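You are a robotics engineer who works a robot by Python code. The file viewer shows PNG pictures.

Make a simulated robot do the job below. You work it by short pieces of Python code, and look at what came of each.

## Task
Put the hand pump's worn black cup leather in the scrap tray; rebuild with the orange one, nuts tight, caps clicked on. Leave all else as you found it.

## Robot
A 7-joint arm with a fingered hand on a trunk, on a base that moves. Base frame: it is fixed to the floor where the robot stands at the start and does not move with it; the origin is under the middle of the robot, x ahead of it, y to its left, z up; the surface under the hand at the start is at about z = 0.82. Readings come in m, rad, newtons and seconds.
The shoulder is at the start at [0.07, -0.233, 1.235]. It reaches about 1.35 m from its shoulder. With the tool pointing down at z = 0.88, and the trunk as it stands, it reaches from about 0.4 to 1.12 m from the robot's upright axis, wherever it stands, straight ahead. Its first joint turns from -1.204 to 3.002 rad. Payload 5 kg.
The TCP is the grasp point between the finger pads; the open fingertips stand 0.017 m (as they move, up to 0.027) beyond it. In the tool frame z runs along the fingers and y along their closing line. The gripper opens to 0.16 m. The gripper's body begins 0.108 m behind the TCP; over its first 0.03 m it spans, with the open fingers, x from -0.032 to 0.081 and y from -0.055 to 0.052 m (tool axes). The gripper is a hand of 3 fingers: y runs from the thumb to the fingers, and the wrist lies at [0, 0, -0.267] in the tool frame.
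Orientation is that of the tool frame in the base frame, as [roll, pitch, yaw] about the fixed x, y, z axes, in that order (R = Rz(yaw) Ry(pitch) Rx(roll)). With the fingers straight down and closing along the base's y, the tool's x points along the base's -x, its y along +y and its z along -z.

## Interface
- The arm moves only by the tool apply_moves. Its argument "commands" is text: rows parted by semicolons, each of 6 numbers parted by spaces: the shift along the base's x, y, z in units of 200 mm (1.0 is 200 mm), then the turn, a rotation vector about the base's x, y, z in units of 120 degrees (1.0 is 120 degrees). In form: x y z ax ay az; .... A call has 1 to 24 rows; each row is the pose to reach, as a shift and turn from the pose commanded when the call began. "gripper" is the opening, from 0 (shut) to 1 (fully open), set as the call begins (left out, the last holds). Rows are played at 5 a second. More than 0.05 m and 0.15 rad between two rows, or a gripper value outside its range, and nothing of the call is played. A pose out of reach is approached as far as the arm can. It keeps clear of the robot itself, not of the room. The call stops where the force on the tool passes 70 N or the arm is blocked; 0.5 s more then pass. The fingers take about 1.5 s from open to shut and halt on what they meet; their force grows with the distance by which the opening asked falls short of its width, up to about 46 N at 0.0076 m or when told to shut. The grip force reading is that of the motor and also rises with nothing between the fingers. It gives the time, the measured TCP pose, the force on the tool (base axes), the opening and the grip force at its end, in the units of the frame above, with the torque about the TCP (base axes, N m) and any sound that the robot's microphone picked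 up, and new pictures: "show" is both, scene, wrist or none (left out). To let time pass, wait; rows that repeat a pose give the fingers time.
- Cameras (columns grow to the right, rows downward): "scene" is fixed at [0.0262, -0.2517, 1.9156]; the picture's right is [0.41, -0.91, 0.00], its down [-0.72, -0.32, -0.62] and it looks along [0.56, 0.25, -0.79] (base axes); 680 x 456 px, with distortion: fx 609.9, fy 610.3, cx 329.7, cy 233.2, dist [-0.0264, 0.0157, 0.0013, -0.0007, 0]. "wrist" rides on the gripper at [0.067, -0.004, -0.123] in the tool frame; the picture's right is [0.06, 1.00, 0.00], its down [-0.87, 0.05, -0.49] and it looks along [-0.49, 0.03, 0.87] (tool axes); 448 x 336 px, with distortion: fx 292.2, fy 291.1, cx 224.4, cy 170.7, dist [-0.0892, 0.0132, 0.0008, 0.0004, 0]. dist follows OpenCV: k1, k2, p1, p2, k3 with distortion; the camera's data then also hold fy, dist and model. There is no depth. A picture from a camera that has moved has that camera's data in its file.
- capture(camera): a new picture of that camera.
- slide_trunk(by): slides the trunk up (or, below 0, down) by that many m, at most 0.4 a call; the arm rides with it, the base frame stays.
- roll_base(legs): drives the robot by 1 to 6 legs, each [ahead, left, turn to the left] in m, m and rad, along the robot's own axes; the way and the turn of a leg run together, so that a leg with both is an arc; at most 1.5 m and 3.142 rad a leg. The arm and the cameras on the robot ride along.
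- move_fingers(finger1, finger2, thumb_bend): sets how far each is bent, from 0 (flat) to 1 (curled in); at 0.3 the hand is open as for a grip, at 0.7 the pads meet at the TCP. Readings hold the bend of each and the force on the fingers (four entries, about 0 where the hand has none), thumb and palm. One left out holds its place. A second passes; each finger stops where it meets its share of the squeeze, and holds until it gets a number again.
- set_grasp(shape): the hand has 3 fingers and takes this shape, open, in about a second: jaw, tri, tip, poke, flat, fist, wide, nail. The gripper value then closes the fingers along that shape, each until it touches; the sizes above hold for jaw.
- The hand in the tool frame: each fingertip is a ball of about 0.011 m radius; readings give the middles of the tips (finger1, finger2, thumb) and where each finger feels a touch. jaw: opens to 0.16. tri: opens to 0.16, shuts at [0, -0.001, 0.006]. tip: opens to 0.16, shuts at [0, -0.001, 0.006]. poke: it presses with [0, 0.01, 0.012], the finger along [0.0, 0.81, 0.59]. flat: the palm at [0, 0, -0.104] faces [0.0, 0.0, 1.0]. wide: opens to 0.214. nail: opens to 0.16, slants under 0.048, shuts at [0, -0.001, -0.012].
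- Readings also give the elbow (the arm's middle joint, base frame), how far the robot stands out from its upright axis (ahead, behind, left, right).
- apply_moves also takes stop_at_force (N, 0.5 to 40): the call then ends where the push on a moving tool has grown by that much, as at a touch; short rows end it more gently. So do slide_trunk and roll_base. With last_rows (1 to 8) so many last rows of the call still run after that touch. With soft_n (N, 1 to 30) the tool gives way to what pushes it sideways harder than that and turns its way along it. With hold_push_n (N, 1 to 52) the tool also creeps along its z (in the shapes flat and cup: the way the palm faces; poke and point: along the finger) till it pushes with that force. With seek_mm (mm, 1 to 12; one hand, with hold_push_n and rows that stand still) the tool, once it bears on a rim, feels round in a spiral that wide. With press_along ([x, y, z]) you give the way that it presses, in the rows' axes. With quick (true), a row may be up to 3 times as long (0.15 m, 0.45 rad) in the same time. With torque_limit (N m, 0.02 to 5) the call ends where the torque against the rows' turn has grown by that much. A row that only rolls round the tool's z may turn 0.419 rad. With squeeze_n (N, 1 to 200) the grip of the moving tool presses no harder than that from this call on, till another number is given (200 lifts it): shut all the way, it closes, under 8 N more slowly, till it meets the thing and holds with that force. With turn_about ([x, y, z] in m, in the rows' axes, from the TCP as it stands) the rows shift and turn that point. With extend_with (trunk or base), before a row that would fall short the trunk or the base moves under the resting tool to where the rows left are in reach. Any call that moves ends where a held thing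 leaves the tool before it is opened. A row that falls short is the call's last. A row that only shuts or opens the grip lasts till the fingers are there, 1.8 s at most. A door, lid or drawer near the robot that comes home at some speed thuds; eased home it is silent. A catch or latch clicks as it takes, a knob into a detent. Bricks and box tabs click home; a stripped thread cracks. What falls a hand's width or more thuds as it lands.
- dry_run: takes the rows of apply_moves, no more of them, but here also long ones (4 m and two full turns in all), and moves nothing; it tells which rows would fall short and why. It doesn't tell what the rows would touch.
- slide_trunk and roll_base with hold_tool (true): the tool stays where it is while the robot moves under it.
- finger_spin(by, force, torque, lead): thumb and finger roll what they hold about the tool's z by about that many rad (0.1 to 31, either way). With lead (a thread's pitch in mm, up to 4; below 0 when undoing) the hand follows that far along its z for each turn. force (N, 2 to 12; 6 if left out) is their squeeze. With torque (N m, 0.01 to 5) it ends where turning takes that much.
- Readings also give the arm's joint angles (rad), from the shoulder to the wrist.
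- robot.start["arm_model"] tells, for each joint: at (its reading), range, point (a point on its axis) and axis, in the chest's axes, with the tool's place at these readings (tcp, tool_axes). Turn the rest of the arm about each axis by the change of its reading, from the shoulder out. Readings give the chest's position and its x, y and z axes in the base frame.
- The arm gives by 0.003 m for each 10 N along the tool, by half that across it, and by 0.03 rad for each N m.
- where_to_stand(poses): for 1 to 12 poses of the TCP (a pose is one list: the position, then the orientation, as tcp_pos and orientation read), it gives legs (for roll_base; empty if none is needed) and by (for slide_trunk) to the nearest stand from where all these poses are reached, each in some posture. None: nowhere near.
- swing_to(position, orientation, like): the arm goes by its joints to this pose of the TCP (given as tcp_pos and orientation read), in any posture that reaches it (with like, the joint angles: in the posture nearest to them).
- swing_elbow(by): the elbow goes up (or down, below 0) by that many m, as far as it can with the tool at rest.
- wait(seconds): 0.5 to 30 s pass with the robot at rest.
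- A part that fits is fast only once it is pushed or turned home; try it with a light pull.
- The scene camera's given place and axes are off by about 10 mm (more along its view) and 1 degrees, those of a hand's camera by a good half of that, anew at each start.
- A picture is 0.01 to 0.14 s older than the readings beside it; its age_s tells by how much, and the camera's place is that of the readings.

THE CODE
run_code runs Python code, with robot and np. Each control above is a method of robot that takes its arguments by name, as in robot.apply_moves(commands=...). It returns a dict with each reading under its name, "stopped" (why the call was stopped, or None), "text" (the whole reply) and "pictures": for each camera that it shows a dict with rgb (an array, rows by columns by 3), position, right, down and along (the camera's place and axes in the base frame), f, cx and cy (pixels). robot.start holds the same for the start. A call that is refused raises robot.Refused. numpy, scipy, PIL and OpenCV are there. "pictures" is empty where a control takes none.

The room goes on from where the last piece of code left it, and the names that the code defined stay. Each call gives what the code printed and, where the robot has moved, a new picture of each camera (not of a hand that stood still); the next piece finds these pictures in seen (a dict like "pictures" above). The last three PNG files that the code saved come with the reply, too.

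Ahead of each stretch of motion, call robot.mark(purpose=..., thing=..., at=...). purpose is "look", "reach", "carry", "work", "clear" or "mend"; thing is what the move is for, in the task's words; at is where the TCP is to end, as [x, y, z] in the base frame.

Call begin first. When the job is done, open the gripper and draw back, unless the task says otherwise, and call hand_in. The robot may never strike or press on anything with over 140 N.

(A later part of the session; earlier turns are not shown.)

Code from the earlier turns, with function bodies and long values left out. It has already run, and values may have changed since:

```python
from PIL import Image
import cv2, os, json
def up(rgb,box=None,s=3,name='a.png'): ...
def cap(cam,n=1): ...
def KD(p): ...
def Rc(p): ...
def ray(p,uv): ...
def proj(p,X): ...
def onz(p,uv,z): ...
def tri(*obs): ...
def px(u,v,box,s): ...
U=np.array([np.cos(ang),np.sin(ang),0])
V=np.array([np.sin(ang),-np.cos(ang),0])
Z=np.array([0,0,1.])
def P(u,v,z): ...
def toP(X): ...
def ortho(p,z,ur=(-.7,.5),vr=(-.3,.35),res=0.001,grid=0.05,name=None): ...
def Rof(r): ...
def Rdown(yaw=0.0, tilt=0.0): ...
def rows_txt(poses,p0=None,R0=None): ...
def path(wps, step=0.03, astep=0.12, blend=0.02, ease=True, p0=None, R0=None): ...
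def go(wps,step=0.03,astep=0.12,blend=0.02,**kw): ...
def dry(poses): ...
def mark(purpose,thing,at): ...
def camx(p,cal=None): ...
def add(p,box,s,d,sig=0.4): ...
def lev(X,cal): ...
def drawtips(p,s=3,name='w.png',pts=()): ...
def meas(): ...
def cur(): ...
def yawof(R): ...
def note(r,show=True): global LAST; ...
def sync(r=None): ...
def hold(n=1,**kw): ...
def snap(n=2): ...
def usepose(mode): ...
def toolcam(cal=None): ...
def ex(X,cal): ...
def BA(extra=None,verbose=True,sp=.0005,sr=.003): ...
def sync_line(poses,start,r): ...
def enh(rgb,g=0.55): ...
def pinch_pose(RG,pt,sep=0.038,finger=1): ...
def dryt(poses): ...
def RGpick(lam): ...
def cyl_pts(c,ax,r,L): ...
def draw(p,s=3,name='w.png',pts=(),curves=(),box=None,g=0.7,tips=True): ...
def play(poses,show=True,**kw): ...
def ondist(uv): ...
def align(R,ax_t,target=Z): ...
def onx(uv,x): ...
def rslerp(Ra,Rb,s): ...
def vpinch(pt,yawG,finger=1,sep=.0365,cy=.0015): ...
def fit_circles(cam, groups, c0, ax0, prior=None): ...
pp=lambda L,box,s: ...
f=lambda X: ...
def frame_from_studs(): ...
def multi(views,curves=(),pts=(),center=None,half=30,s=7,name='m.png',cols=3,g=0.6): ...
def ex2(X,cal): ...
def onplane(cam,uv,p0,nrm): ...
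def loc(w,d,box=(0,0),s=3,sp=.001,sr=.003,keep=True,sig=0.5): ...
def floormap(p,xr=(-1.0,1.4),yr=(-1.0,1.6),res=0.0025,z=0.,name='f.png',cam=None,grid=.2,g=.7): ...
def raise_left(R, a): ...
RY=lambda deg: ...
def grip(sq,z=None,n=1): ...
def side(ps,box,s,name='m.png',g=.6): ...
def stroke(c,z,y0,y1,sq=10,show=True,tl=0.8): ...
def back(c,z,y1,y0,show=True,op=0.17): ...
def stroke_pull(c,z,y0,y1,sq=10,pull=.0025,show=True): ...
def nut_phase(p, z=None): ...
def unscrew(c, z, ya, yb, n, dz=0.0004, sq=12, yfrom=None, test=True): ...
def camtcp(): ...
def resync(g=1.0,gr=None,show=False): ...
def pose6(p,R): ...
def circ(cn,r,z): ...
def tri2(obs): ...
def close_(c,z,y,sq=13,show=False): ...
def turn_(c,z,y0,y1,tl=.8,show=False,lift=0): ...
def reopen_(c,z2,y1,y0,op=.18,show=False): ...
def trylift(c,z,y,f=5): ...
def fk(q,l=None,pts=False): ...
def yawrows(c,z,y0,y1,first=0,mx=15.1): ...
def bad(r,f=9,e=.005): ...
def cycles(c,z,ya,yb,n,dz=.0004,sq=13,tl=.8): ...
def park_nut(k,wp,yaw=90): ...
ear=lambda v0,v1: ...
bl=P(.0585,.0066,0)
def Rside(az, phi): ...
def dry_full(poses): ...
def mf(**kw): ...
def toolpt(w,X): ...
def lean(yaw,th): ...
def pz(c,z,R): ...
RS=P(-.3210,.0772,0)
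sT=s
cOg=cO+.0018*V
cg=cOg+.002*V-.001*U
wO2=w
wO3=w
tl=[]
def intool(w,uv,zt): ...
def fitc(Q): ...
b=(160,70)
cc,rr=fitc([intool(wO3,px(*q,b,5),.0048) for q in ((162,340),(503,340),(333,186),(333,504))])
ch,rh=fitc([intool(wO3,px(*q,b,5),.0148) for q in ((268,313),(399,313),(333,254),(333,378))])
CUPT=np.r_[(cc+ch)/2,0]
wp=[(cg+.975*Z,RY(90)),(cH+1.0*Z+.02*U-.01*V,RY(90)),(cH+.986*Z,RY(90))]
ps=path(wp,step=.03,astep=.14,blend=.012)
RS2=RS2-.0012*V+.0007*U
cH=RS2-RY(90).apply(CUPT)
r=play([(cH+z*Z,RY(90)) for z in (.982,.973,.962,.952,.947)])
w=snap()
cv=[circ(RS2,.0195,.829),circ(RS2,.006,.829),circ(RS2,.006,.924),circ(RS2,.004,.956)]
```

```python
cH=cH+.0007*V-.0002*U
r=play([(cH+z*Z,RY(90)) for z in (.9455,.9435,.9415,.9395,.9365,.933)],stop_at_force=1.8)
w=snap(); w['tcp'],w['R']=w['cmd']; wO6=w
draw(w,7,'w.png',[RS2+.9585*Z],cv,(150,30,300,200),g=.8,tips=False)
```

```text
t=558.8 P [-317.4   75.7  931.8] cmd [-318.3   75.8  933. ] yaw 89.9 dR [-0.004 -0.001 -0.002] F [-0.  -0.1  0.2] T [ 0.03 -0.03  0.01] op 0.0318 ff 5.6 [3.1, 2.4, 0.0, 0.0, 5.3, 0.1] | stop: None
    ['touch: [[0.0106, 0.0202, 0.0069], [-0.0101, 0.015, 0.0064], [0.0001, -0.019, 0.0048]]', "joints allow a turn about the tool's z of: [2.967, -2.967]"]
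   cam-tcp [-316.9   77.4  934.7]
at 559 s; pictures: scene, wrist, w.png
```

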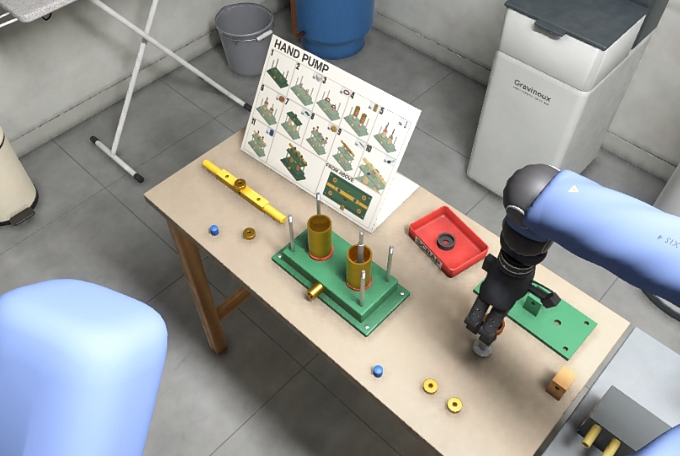

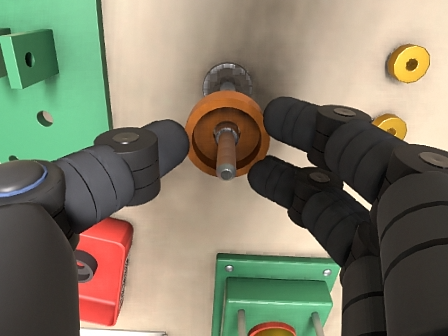

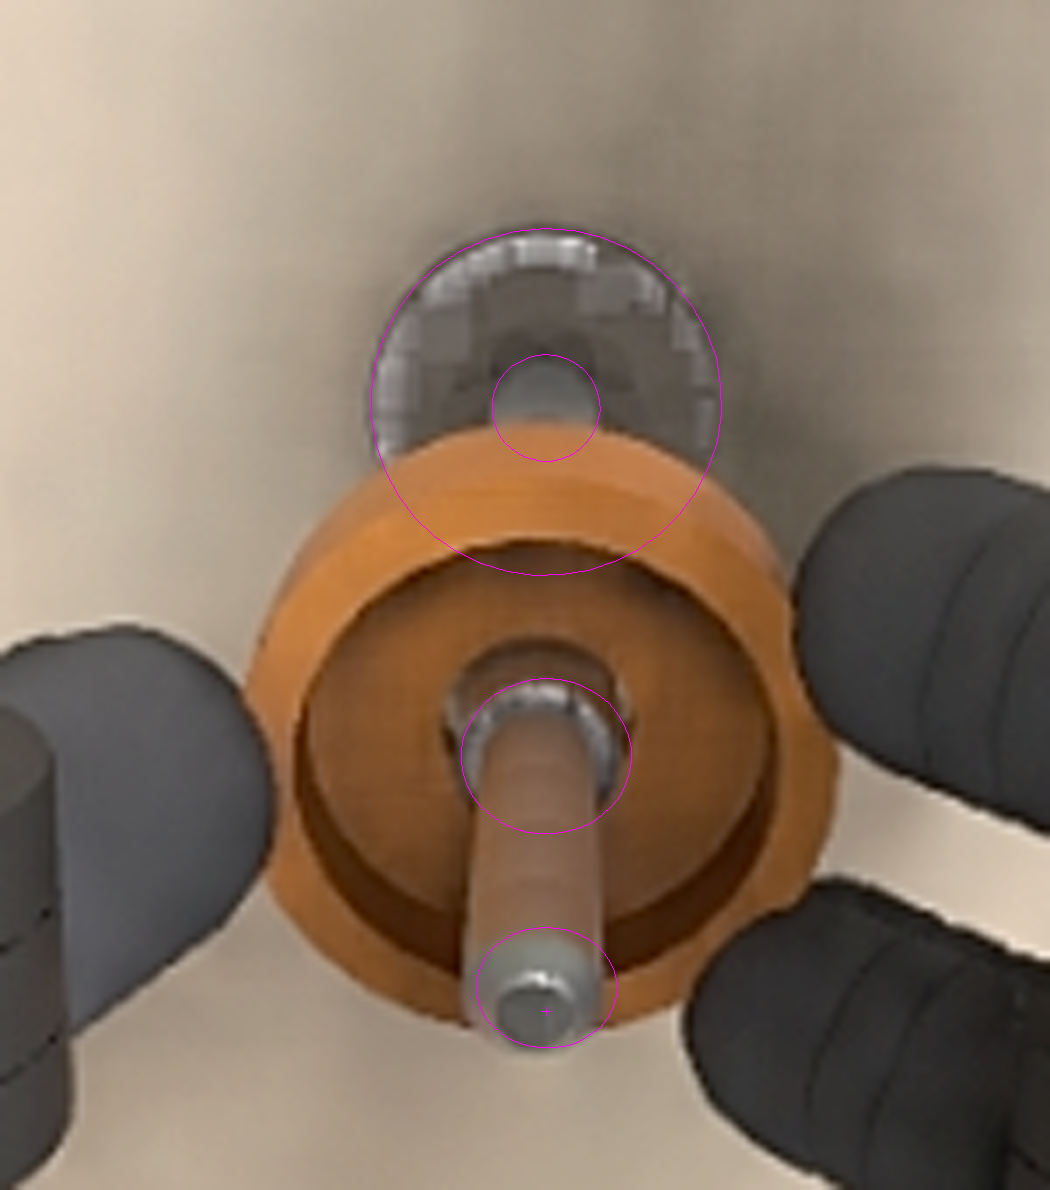

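```python
r=play([(cH+z*Z,RY(90)) for z in (.925,.912,.898,.884,.873,.868)],show=True)
if not r['stopped']:
    r=play([(cH+z*Z,RY(90)) for z in (.864,.861,.8585)],stop_at_force=2.0)
w=snap(); w['tcp'],w['R']=w['cmd']; wO7=w
draw(w,3,'a.png',[],[],g=.8,tips=False)
mark('clear','orange cup leather',cH+.91*Z)
r=hold(2,gripper=.33)
w=snap(); w['tcp'],w['R']=w['cmd']; wO8=w
cv=[circ(RS2,.0205,.843),circ(RS2,.0165,.843),circ(RS2,.0205,.829),circ(RS2,.006,.924)]
draw(w,3,'w.png',[],cv,g=.8,tips=False)
```

```text
t=560.4 P [-317.8   75.7  867.8] cmd [-318.3   75.8  868. ] yaw 89.9 dR [-0.004 -0.001 -0.002] F [-0.2 -0.  -0.5] T [ 0.02 -0.01  0.02] op 0.0318 ff 6.0 [3.2, 2.3, 0.1, 0.0, 5.3, 0.0] | stop: None
    ['touch: [[0.01, 0.0201, 0.007], [-0.0105, 0.0141, 0.0069], [0.0006, -0.019, 0.0058]]', "joints allow a turn about the tool's z of: [2.967, -2.967]"]
t=561.3 P [-318.    75.5  857.8] cmd [-318.3   75.8  858.5] yaw 89.9 dR [-0.002 -0.001 -0.002] F [ 0.   0.9 -0.3] T [-0.    0.02 -0.01] op 0.0318 ff 6.2 [3.2, 2.4, 0.1, 0.0, 5.3, 0.0] | stop: None
    ['touch: [[0.0095, 0.0205, 0.0072], [-0.0107, 0.0148, 0.0059], [0.0003, -0.0189, 0.0054]]', "joints allow a turn about the tool's z of: [2.967, -2.967]"]
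   cam-tcp [-316.4   77.3  859.4]
t=562.6 P [-318.    75.5  858.1] cmd [-318.3   75.8  858.5] yaw 89.9 dR [-0.004 -0.001 -0.002] F [-1.   0.4 -0.2] T [ 0.    0.03 -0.02] op 0.0518 ff 0.0 [0.1, 0.0, 0.0, 0.0, 0.0, 0.0] | stop: None
    ['mean force: [-0.14, -0.06, -0.02]', "joints allow a turn about the tool's z of: [2.967, -2.967]"]
   cam-tcp [-316.4   77.3  859.6]
at 563 s; pictures: scene, wrist, a.png, w.png
```

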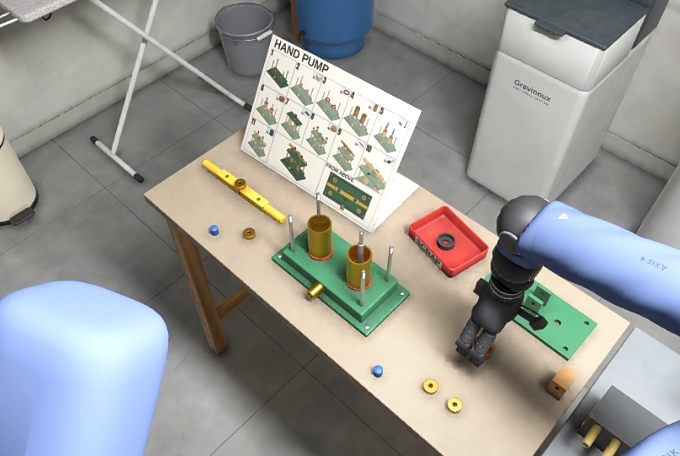

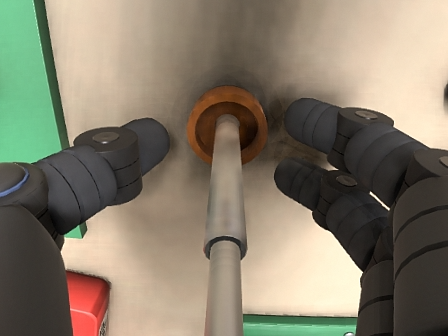

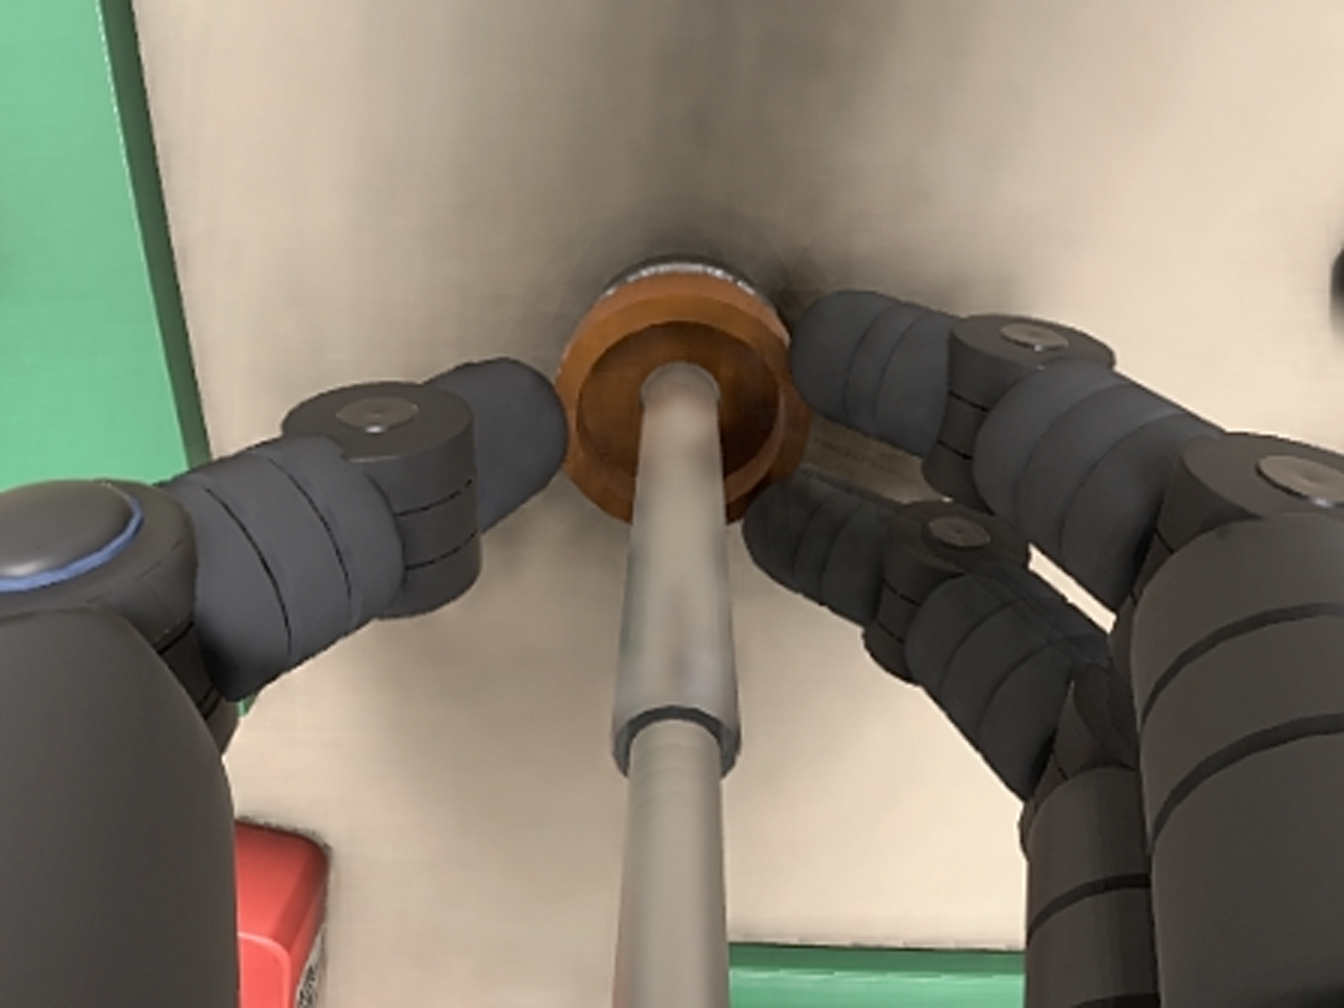

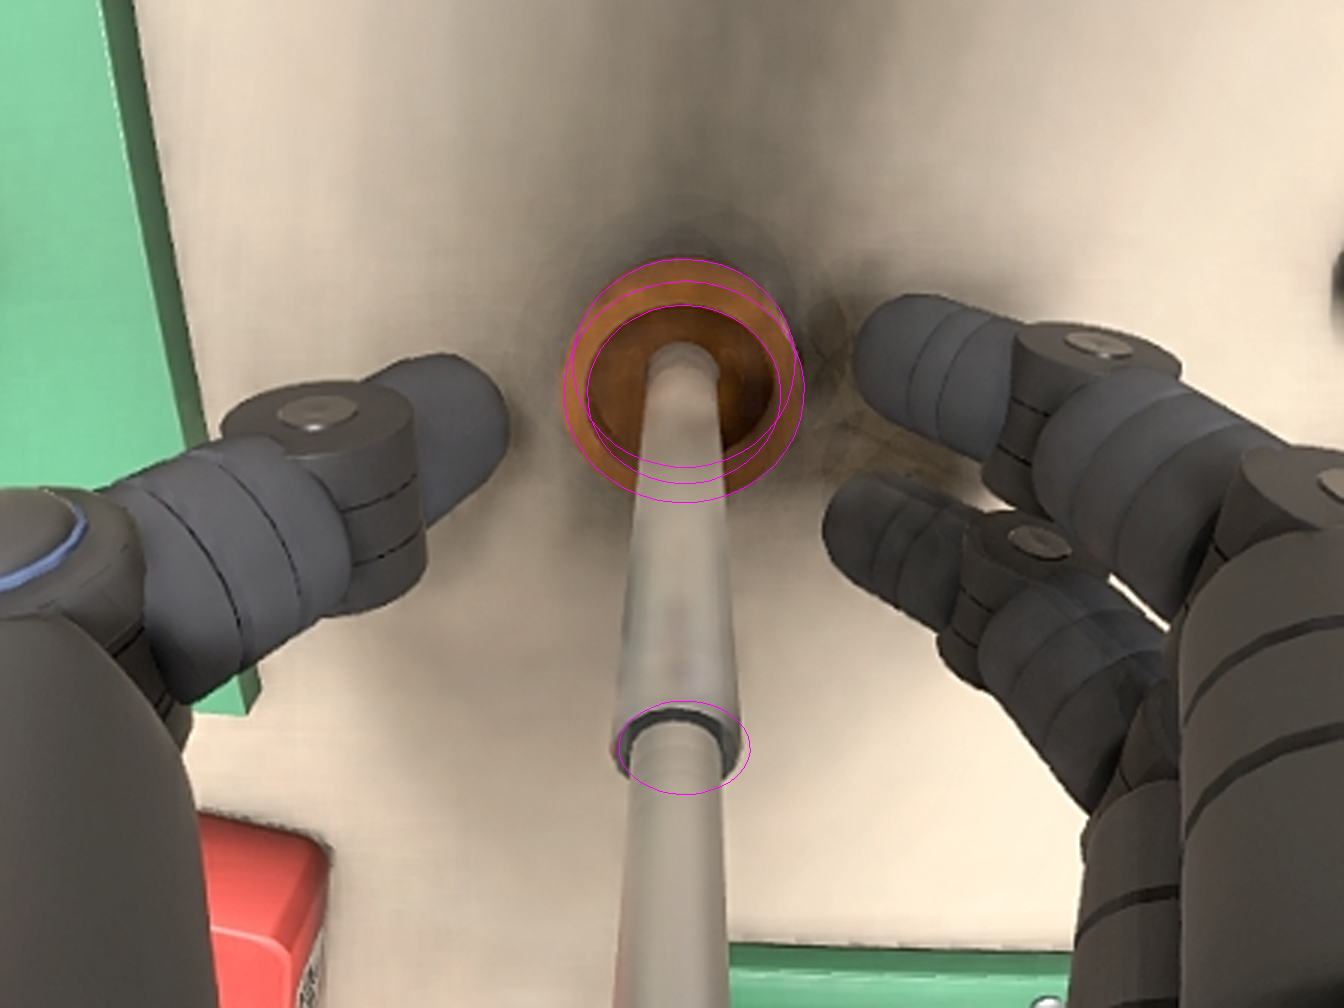

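```python
RS3=RS2+.0007*V
cS=RS3+.0072*U
mark('reach','piston rod with the orange cup leather',cS+.9125*Z)
r=go([(cS+.9125*Z,RY(90))],step=.02,gripper=.30)
r=mf(finger1=.655,finger2=.57,thumb_bend=.66)
w=snap(); w['tcp'],w['R']=w['cmd']
ztip=.9125-.9585; zsh=.9125-.924
draw(w,6,'a.png',[toolpt(w,[.0075,0,ztip]),toolpt(w,[.0075,0,zsh])],[circ(RS3,.0205,.843),circ(RS3,.006,.924)],(140,50,320,250),g=.6)
```

```text
t=563.9 P [-313.4   75.8  913.1] cmd [-313.6   76.   912.5] yaw 89.9 dR [-0.004  0.001 -0.002] F [-0.7  0.8 -0.2] T [-0.   -0.01  0.04] op 0.0475 ff 0.0 [0.1, 0.0, 0.0, 0.1, 0.0, 0.0] | stop: None
    ["joints allow a turn about the tool's z of: [2.967, -2.967]"]
t=565.2 P [-313.4   75.8  912.6] cmd [-313.6   76.   912.5] yaw 89.9 dR [-0.004 -0.001 -0.002] F [-0.  -0.3 -0.5] T [-0.    0.02  0.01] op 0.0349 ff 0.0 [0.0, 0.1, 0.0, 0.0, 0.0, 0.0] | stop: None
    ['mean force: [0.2, -0.1, 0.04]']
    bend [0.63, 0.56, 0.65] tips [[14.5, 23.8, 5.9], [-14.8, 38.3, 6.3], [0.1, -23.8, 4.8]]
   cam-tcp [-313.1   78.1  913.4]
at 565 s; pictures: scene, wrist, a.png
```

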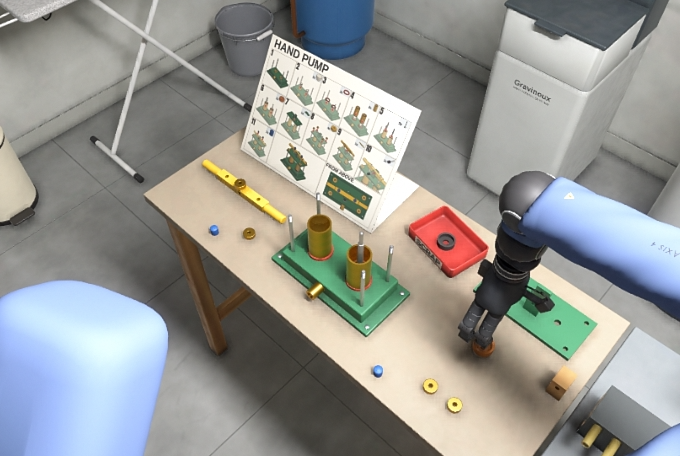

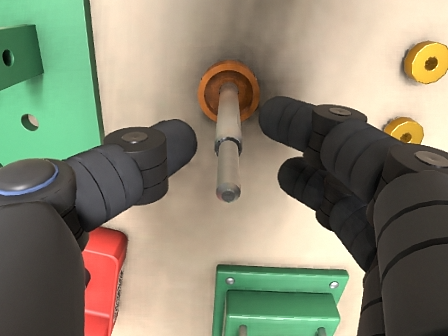

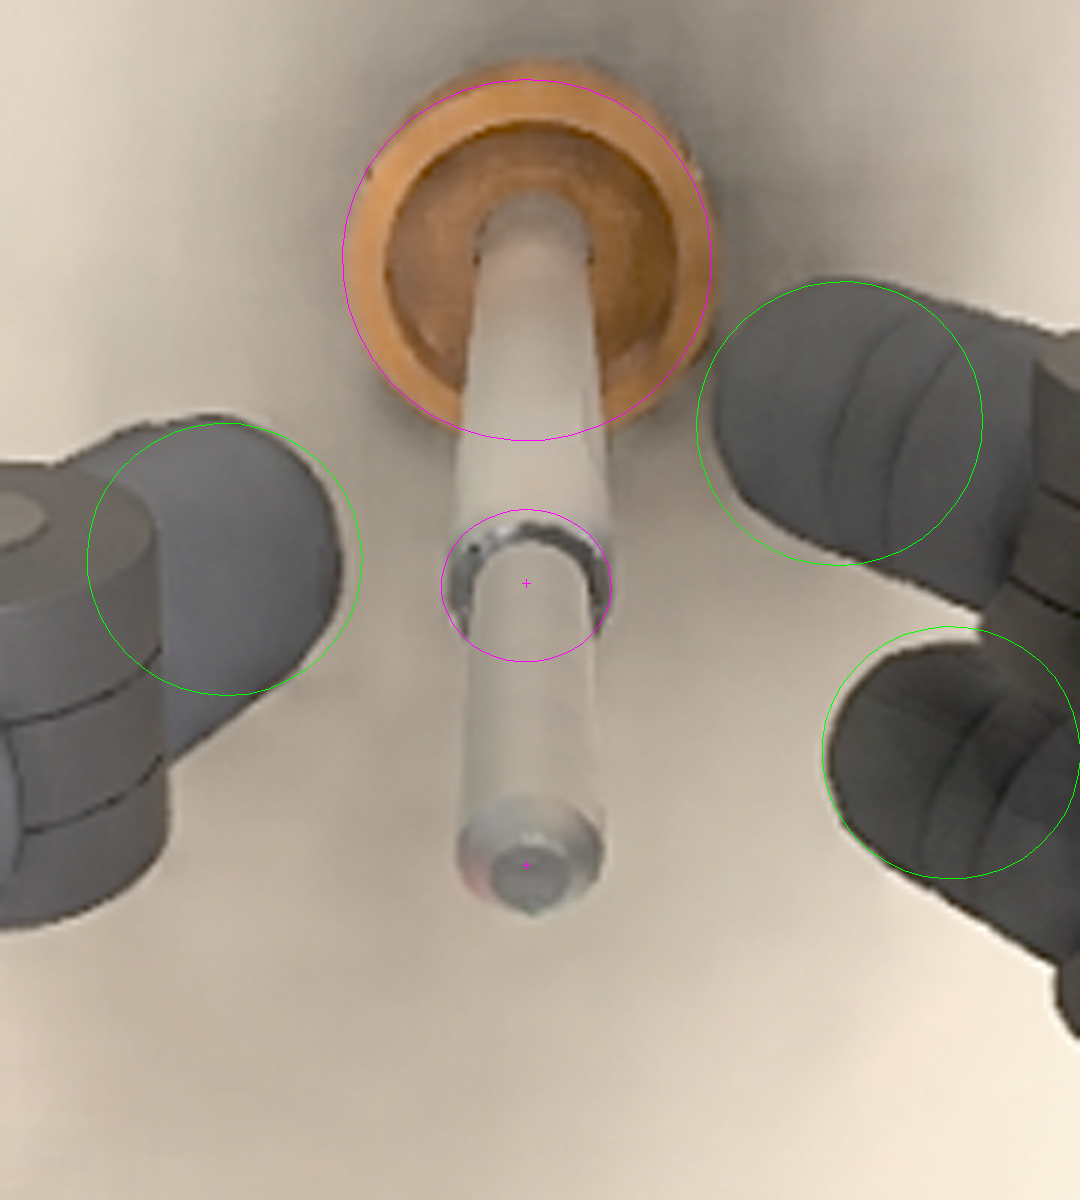

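```python
cS=cS+.0006*U
r=play([(cS+.9125*Z,RY(90))],squeeze_n=42,show=False)
r=mf(finger1=.70,thumb_bend=.698)
w0=snap(); w0['tcp'],w0['R']=w0['cmd']
mark('carry','piston rod with the orange cup leather',bl+.0075*U+.98*Z)
r=play([(cS+z*Z,RY(90)) for z in (.915,.921,.927)])
w1=snap(); w1['tcp'],w1['R']=w1['cmd']
tl=[]
for v in (w0,w1):
    draw(v,5,'_t.png',[toolpt(v,[.0075,0,ztip]),toolpt(v,[.0075,0,zsh])],[],(170,50,290,230),g=.6,tips=False); tl.append(np.array(Image.open('_t.png')))
os.remove('_t.png'); Image.fromarray(np.hstack(tl)).save('m.png')
```

```text
t=567.0 P [-313.1   77.4  912.5] cmd [-313.    76.   912.5] yaw 89.9 dR [-0.004 -0.001 -0.002] F [ 0.1 -0.1  0.1] T [ 0.   -0.02  0.01] op 0.0144 ff 7.0 [7.1, 0.1, 0.0, 0.0, 7.2, 0.1] | stop: None
    ['mean force: [-0.22, -0.11, 0.19]', 'touch: [[0.0102, 0.0044, 0.0071], -, [0.0035, -0.0064, 0.0048]]']
    bend [0.7, 0.56, 0.69] tips [[14.5, 10.7, 7.3], [-14.8, 38.3, 6.3], [-0.4, -14.7, 4.9]]
   cam-tcp [-311.6   77.9  913.6]
t=568.0 P [-312.6   76.9  927.5] cmd [-313.   76.  927.] yaw 89.9 dR [-0.004  0.001 -0.002] F [ 0.4 -0.4 -1.5] T [-0.    0.05  0.03] op 0.0143 ff 7.2 [7.3, 0.0, 0.0, 0.0, 7.3, 0.0] | stop: None
    ['touch: [[0.01, 0.0052, 0.0078], -, [0.0046, -0.0045, 0.0053]]', "joints allow a turn about the tool's z of: [2.967, -2.967]"]
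   cam-tcp [-312.1   77.4  927.9]
at 568 s; pictures: scene, wrist, m.png
```

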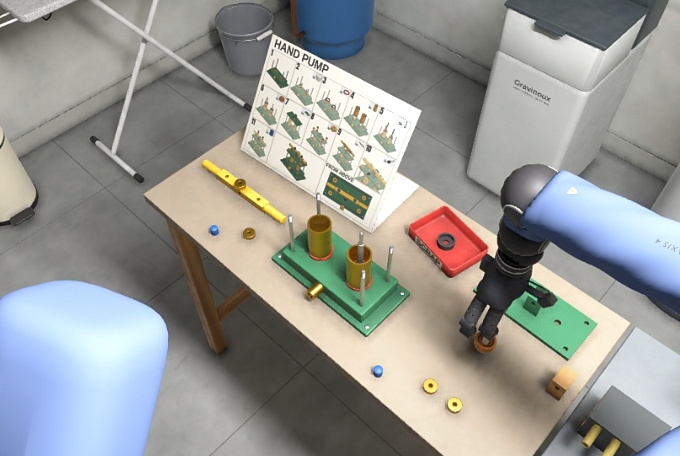

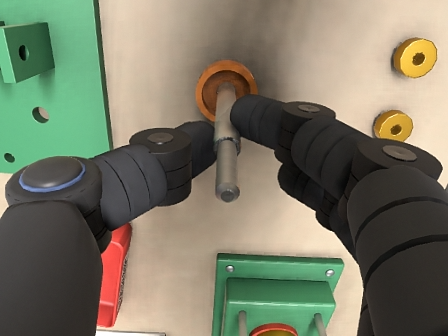

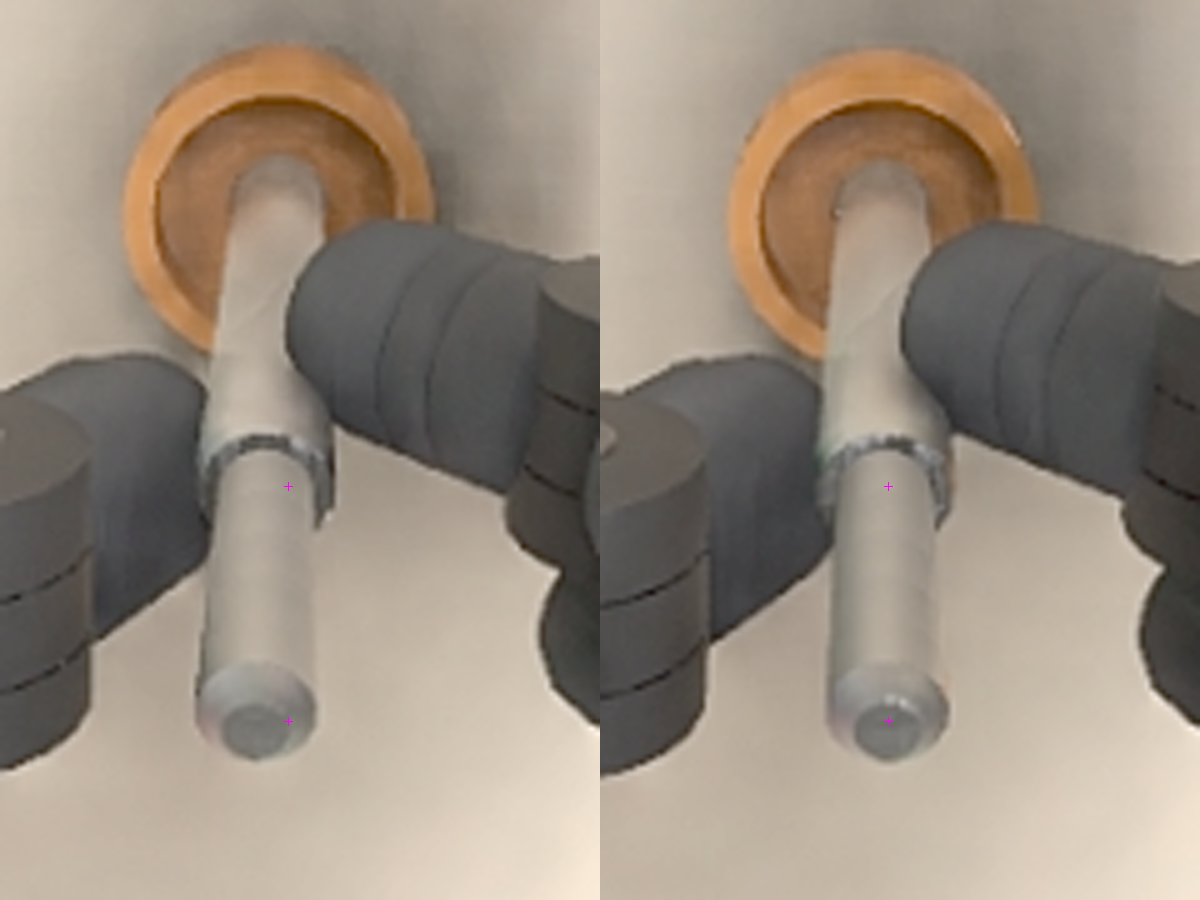

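```python
cR=bl+.0072*U+.0003*V
wp=[(cS+1.03*Z,RY(90)),(P(-.20,.05,1.14),RY(90)),(P(-.02,.015,1.15),RY(90)),(cR+1.14*Z,RY(90)),(cR+1.062*Z,RY(90))]
ps=path(wp,step=.028,astep=.14,blend=.025)
print(len(ps),dryt(ps[::2]))
print(np.round([toP(p)*1000 for p,_ in ps],0).tolist())
r=play(ps)
w=snap(3); w['tcp'],w['R']=w['cmd']; wI0=w
cv=[circ(bl,.025,.959),circ(bl,.021,.959)]
draw(w,9,'w.png',[],cv,(170,30,290,150),g=.7,tips=False)
s=cap('scene',6); draw(s,14,'s.png',[],cv,(290,180,350,250),g=.7)
```

```text
23 every row is in reach
[[-313.0, 76.0, 942.0], [-313.0, 76.0, 970.0], [-313.0, 76.0, 998.0], [-310.0, 75.0, 1025.0], [-294.0, 72.0, 1048.0], [-275.0, 67.0, 1067.0], [-255.0, 63.0, 1086.0], [-235.0, 58.0, 1105.0], [-216.0, 54.0, 1125.0], [-192.0, 49.0, 1138.0], [-165.0, 43.0, 1142.0], [-138.0, 38.0, 1143.0], [-111.0, 33.0, 1145.0], [-84.0, 27.0, 1146.0], [-56.0, 22.0, 1148.0], [-29.0, 17.0, 1149.0], [-2.0, 13.0, 1148.0], [26.0, 11.0, 1145.0], [53.0, 8.0, 1139.0], [66.0, 7.0, 1116.0], [66.0, 7.0, 1088.0], [66.0, 7.0, 1070.0], [66.0, 7.0, 1062.0]]
t=573.1 P [  66.5    7.  1061.9] cmd [  65.7    6.9 1062. ] yaw 90.0 dR [ 0.002 -0.003  0.   ] F [-0.   0.5 -1.8] T [0.05 0.02 0.02] op 0.0144 ff 7.6 [7.3, 0.0, 0.1, 0.0, 7.3, 0.1] | stop: None
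    ['touch: [[0.0096, 0.0048, 0.0072], -, [0.0037, -0.0047, 0.0048]]', "joints allow a turn about the tool's z of: [2.793, -3.665]"]
   cam-tcp [  67.4    8.3 1061.3]
at 573 s; pictures: scene, wrist, w.png, s.png
```

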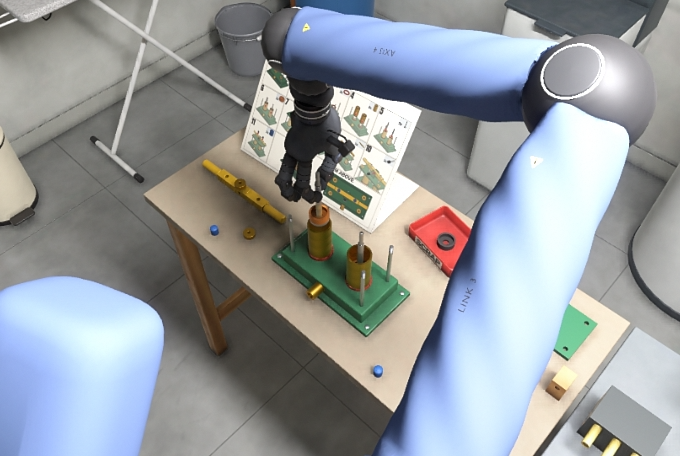

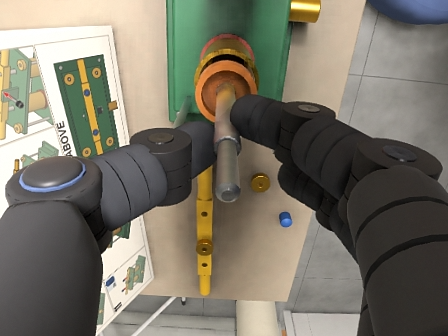

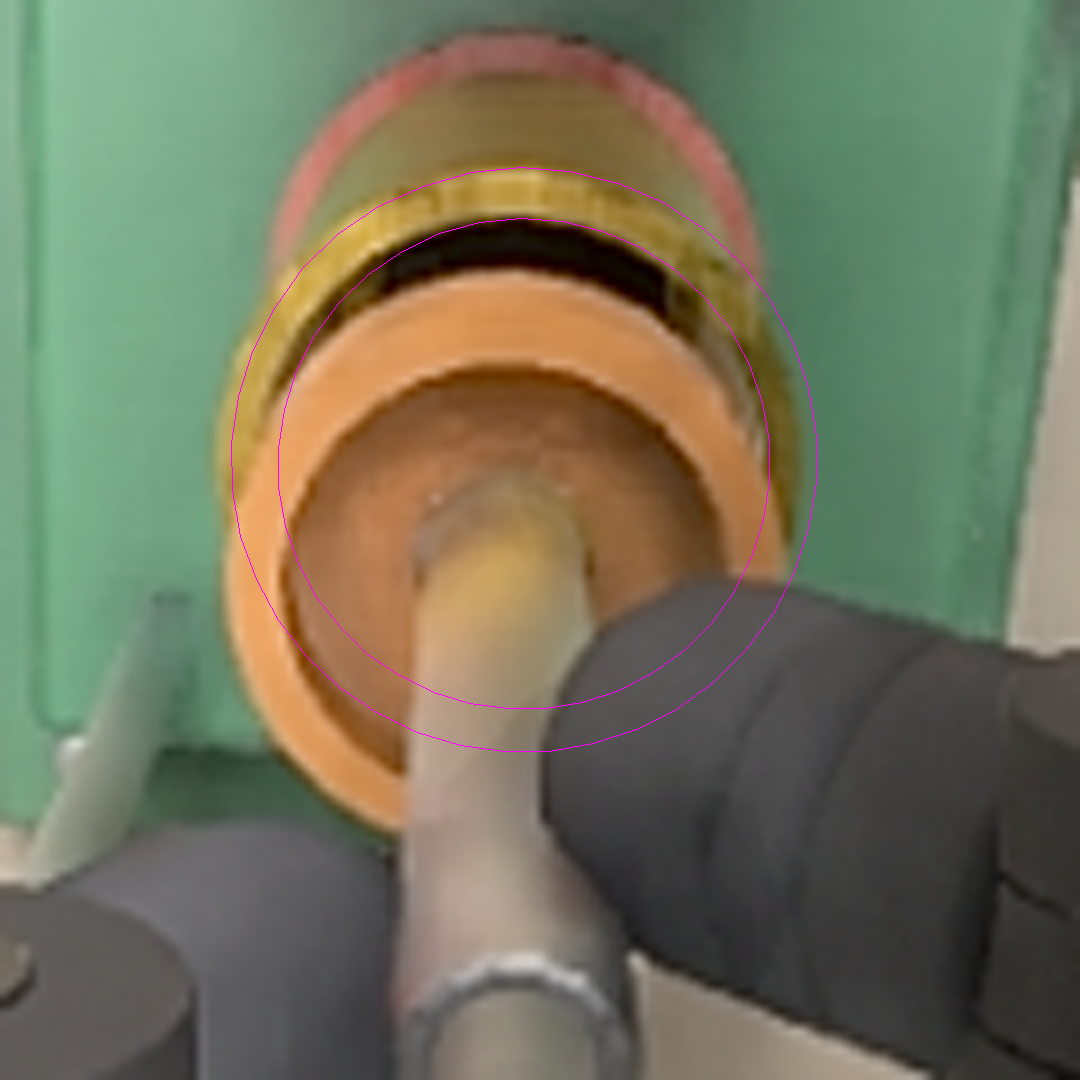

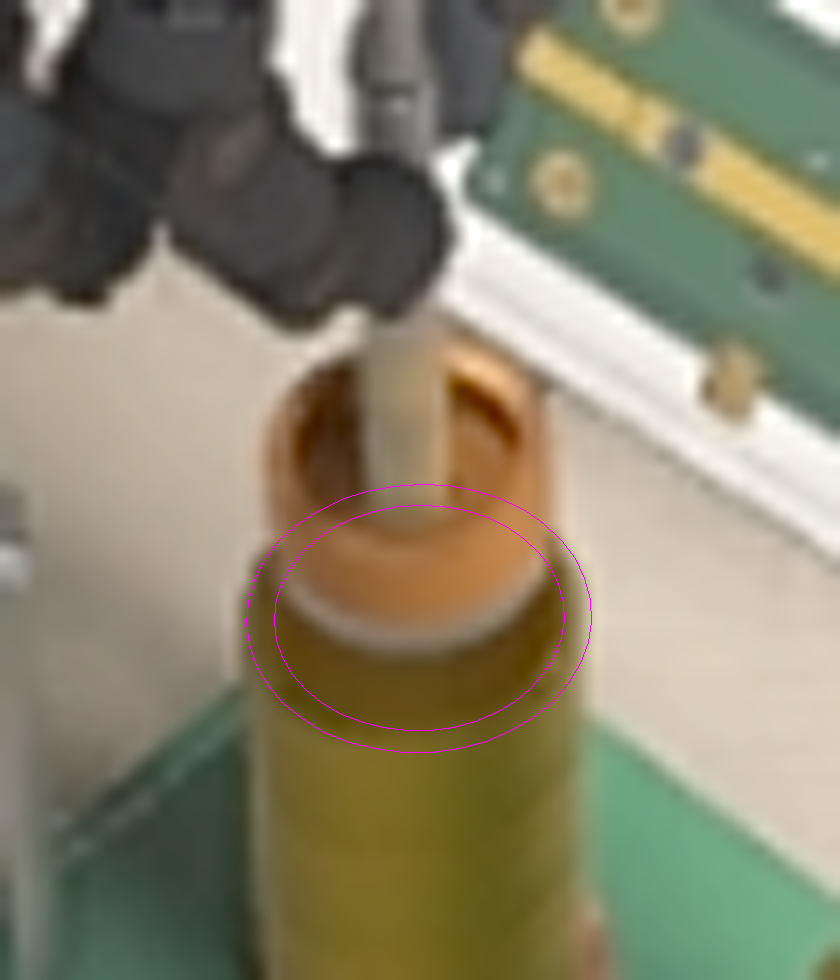

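```python
b=(170,30)
cc,rr=fitc([intool(wI0,px(*q,b,9),.0695) for q in ((280,575),(500,365),(725,560),(395,772),(345,425),(660,425))]); print('cup',cc*1000,rr*1000)
cb,rb=fitc([intool(wI0,px(*q,b,9),.103) for q in ((215,460),(800,460),(510,167),(300,255),(720,258))]); print('barrel',cb*1000,rb*1000)
ct=intool(wI0,(227.6,196.6),-.046); print('tip',ct*1000)
draw(wI0,9,'w.png',[],[np.array([toolpt(wI0,[cc[0]+r_*np.cos(a),cc[1]+r_*np.sin(a),zt]) for a in np.linspace(0,6.3,40)]) for r_,zt in ((rr,.0695),(.0205,.0695),(.0205,.0835))]+[np.array([toolpt(wI0,[cb[0]+r_*np.cos(a),cb[1]+r_*np.sin(a),.103]) for a in np.linspace(0,6.3,40)]) for r_ in (rb,.021)],(170,30,290,150),g=.7,tips=False)
```

```text
cup [ 6.5602 -1.2174] 16.546095490222378
barrel [ 7.1821 -1.0518] 24.926778249611345
tip [  6.3716   0.1926 -46.    ]
at 573 s; pictures: w.png
```

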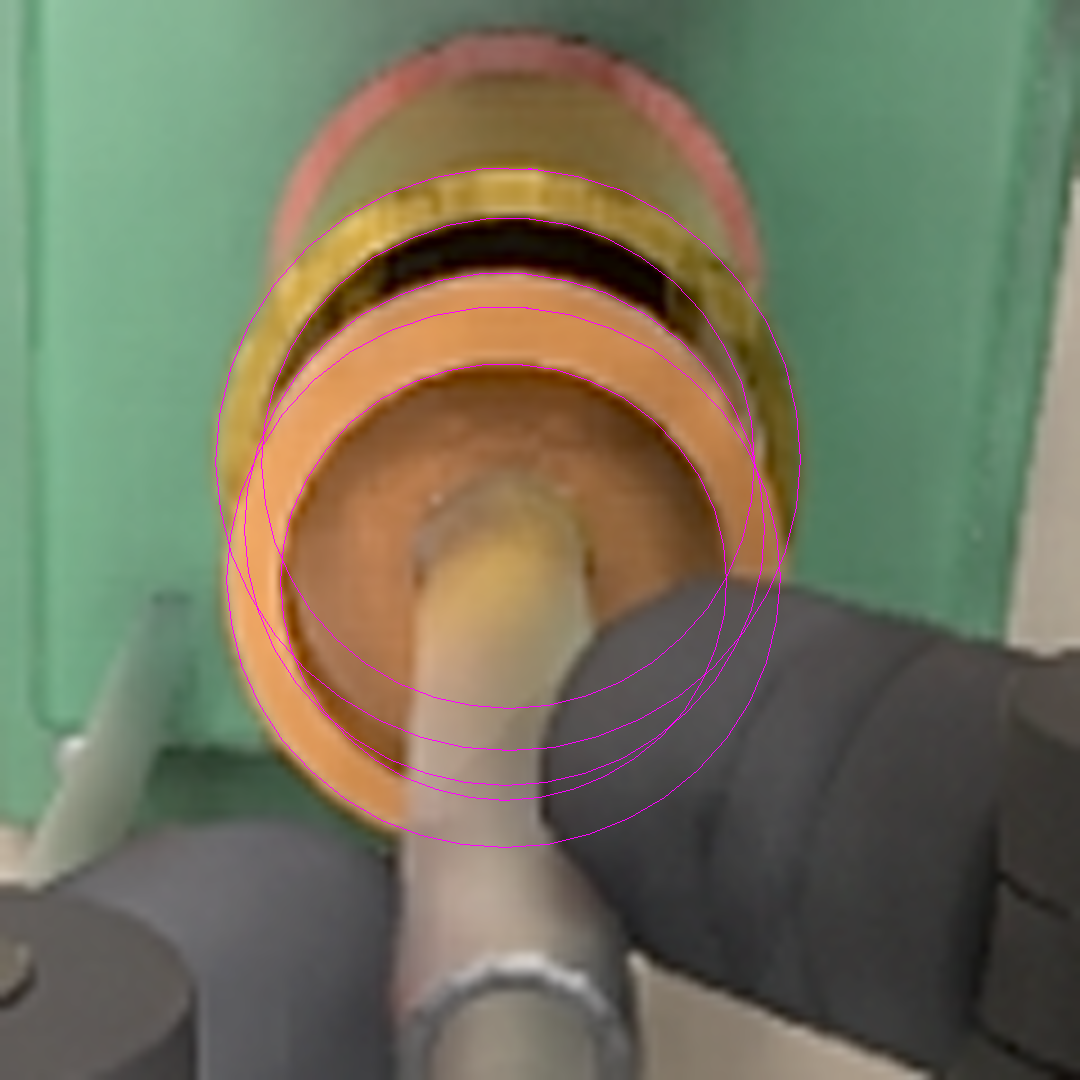

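```python
cR=cR-.0006*U-.0003*V
r=play([(cR+z*Z,RY(90)) for z in (1.058,1.054,1.051,1.048,1.045,1.042,1.039,1.035,1.030,1.025)],stop_at_force=2.0)
w=snap(3); w['tcp'],w['R']=w['cmd']; wI1=w
draw(w,9,'w.png',[],[],(170,30,290,150),g=.7,tips=False)
s=cap('scene',6); draw(s,14,'s.png',[],[],(290,180,350,250),g=.7)
```

```text
t=575.9 P [  66.6    6.4 1024.2] cmd [  65.1    6.6 1025. ] yaw 90.0 dR [ 0.002 -0.003  0.   ] F [ 0.4  0.9 -2.2] T [ 0.04 -0.    0.04] op 0.0144 ff 7.9 [7.2, 0.1, 0.0, 0.0, 7.2, 0.1] | stop: None
    ['touch: [[0.0101, 0.0051, 0.0066], -, [0.0039, -0.004, 0.005]]', "joints allow a turn about the tool's z of: [2.793, -3.491]"]
   cam-tcp [  66.3    8.1 1025. ]
at 576 s; pictures: scene, wrist, w.png, s.png
```

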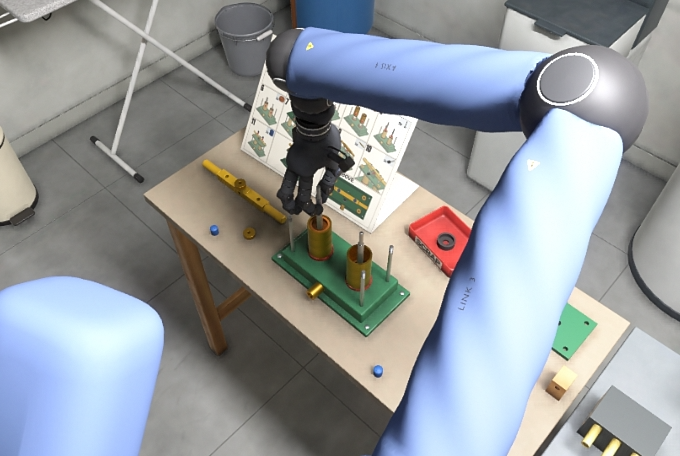

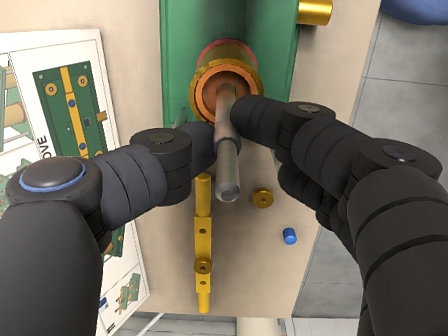

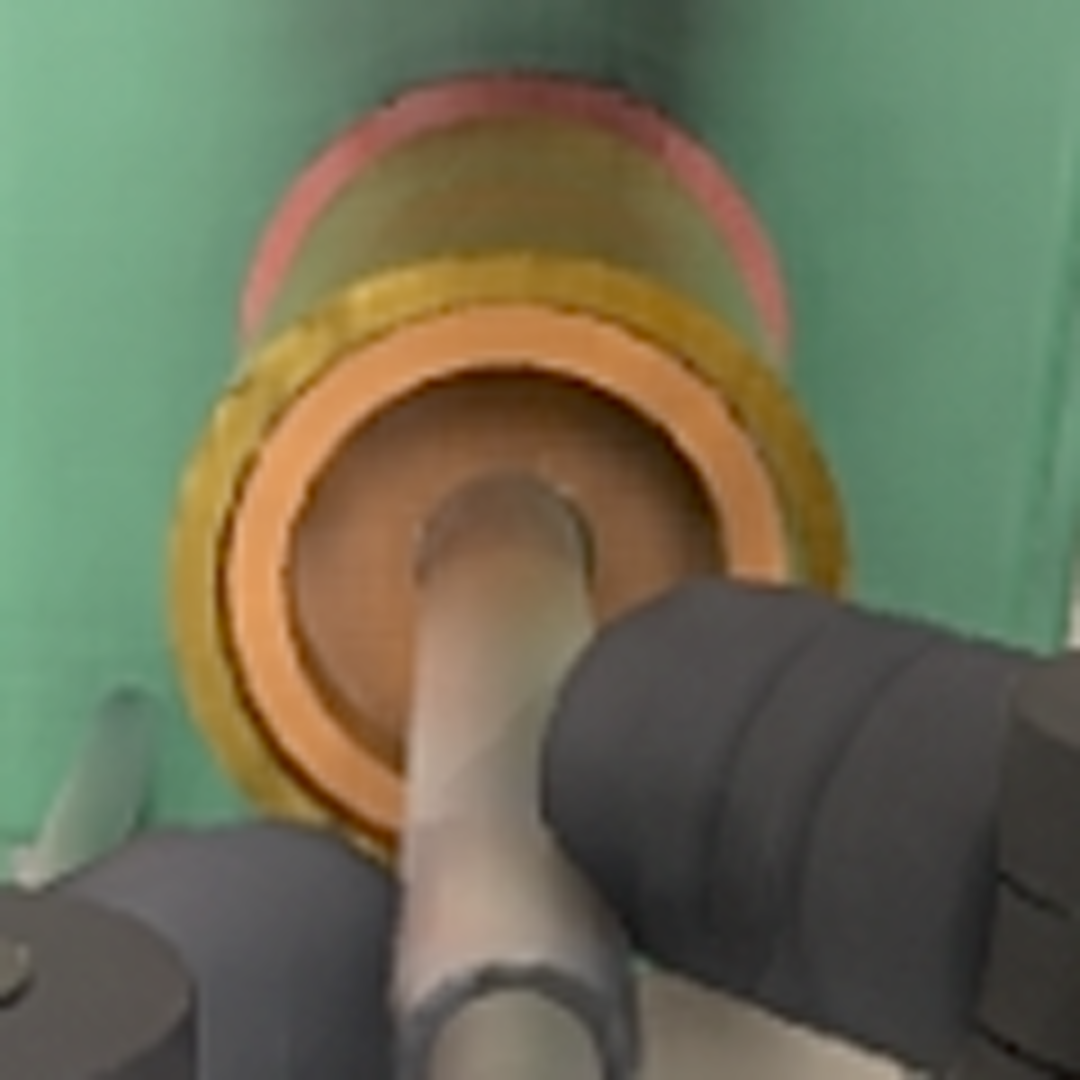

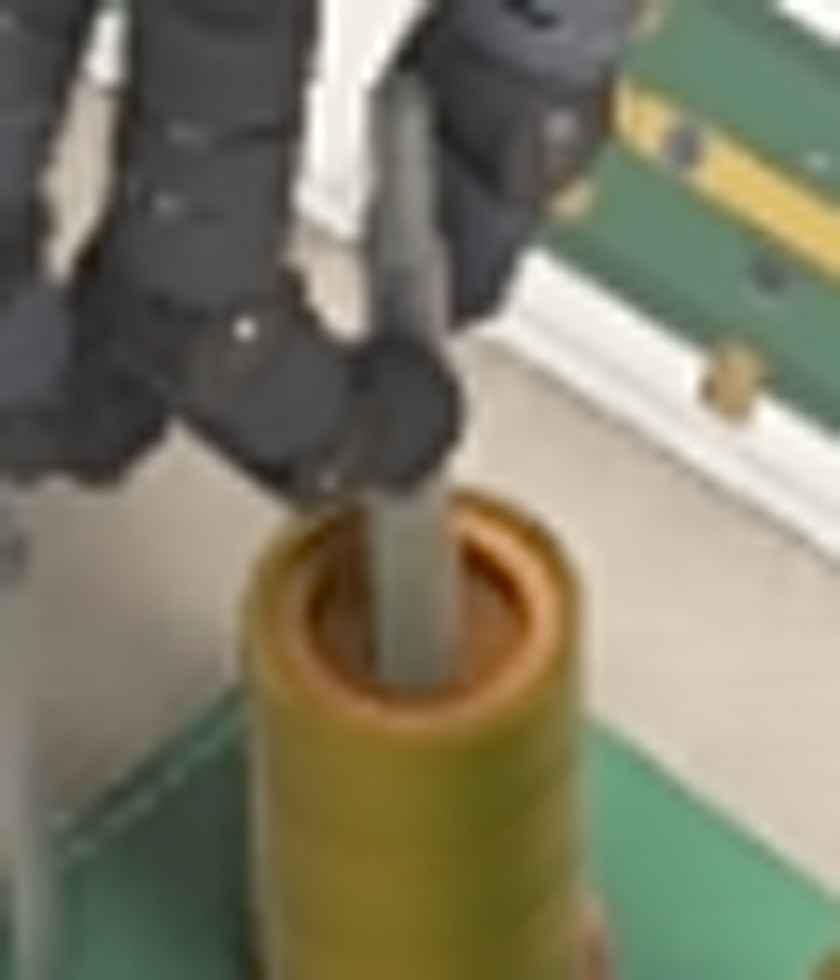

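```python
r=play([(cR+z*Z,RY(90)) for z in (1.018,1.008,.998,.990,.987)],show=False)
r=play([(cR+z*Z,RY(90)) for z in (.9845,.9825,.981,.9795,.978)],stop_at_force=2.5)
w=snap(3); w['tcp'],w['R']=w['cmd']; wI2=w
mark('clear','piston rod with the orange cup leather',cR+1.06*Z)
r=mf(finger1=.655,thumb_bend=.655)
w=snap(3); w['tcp'],w['R']=w['cmd']; wI3=w
tl=[]
for v in (wI2,wI3):
    draw(v,5,'_t.png',[bl+1.026*Z],[circ(bl,.021,.959),circ(bl,.0165,.911)],(170,50,290,230),g=.6,tips=False); tl.append(np.array(Image.open('_t.png')))
os.remove('_t.png'); Image.fromarray(np.hstack(tl)).save('m.png')
```

```text
t=579.5 P [ 66.1   7.1 979.6] cmd [ 65.1   6.6 978. ] yaw 90.0 dR [ 0.002 -0.003  0.   ] F [-0.  -0.1  1.6] T [ 0.03 -0.    0.01] op 0.014 ff 7.4 [7.6, 0.1, 0.1, 0.0, 7.8, 0.1] | stop: None
    ['touch: [[0.0101, 0.0043, 0.0059], -, [0.0042, -0.0048, 0.0049]]', "joints allow a turn about the tool's z of: [2.793, -3.491]"]
   cam-tcp [ 65.2   7.4 979.6]
t=580.6 P [ 64.2   7.4 977.8] cmd [ 65.1   6.6 978. ] yaw 90.0 dR [ 0.002 -0.003  0.   ] F [-0.1 -0.2  0.1] T [-0.01 -0.02  0.  ] op 0.0305 ff 0.0 [0.0, 0.1, 0.0, 0.1, 0.0, 0.0] | stop: None
    ['mean force: [0.04, 0.04, -0.02]']
    bend [0.65, 0.56, 0.64] tips [[15.0, 20.8, 6.4], [-14.8, 38.3, 6.3], [0.2, -23.0, 5.4]]
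   cam-tcp [ 64.    7.9 978.2]
at 581 s; pictures: scene, wrist, m.png
```

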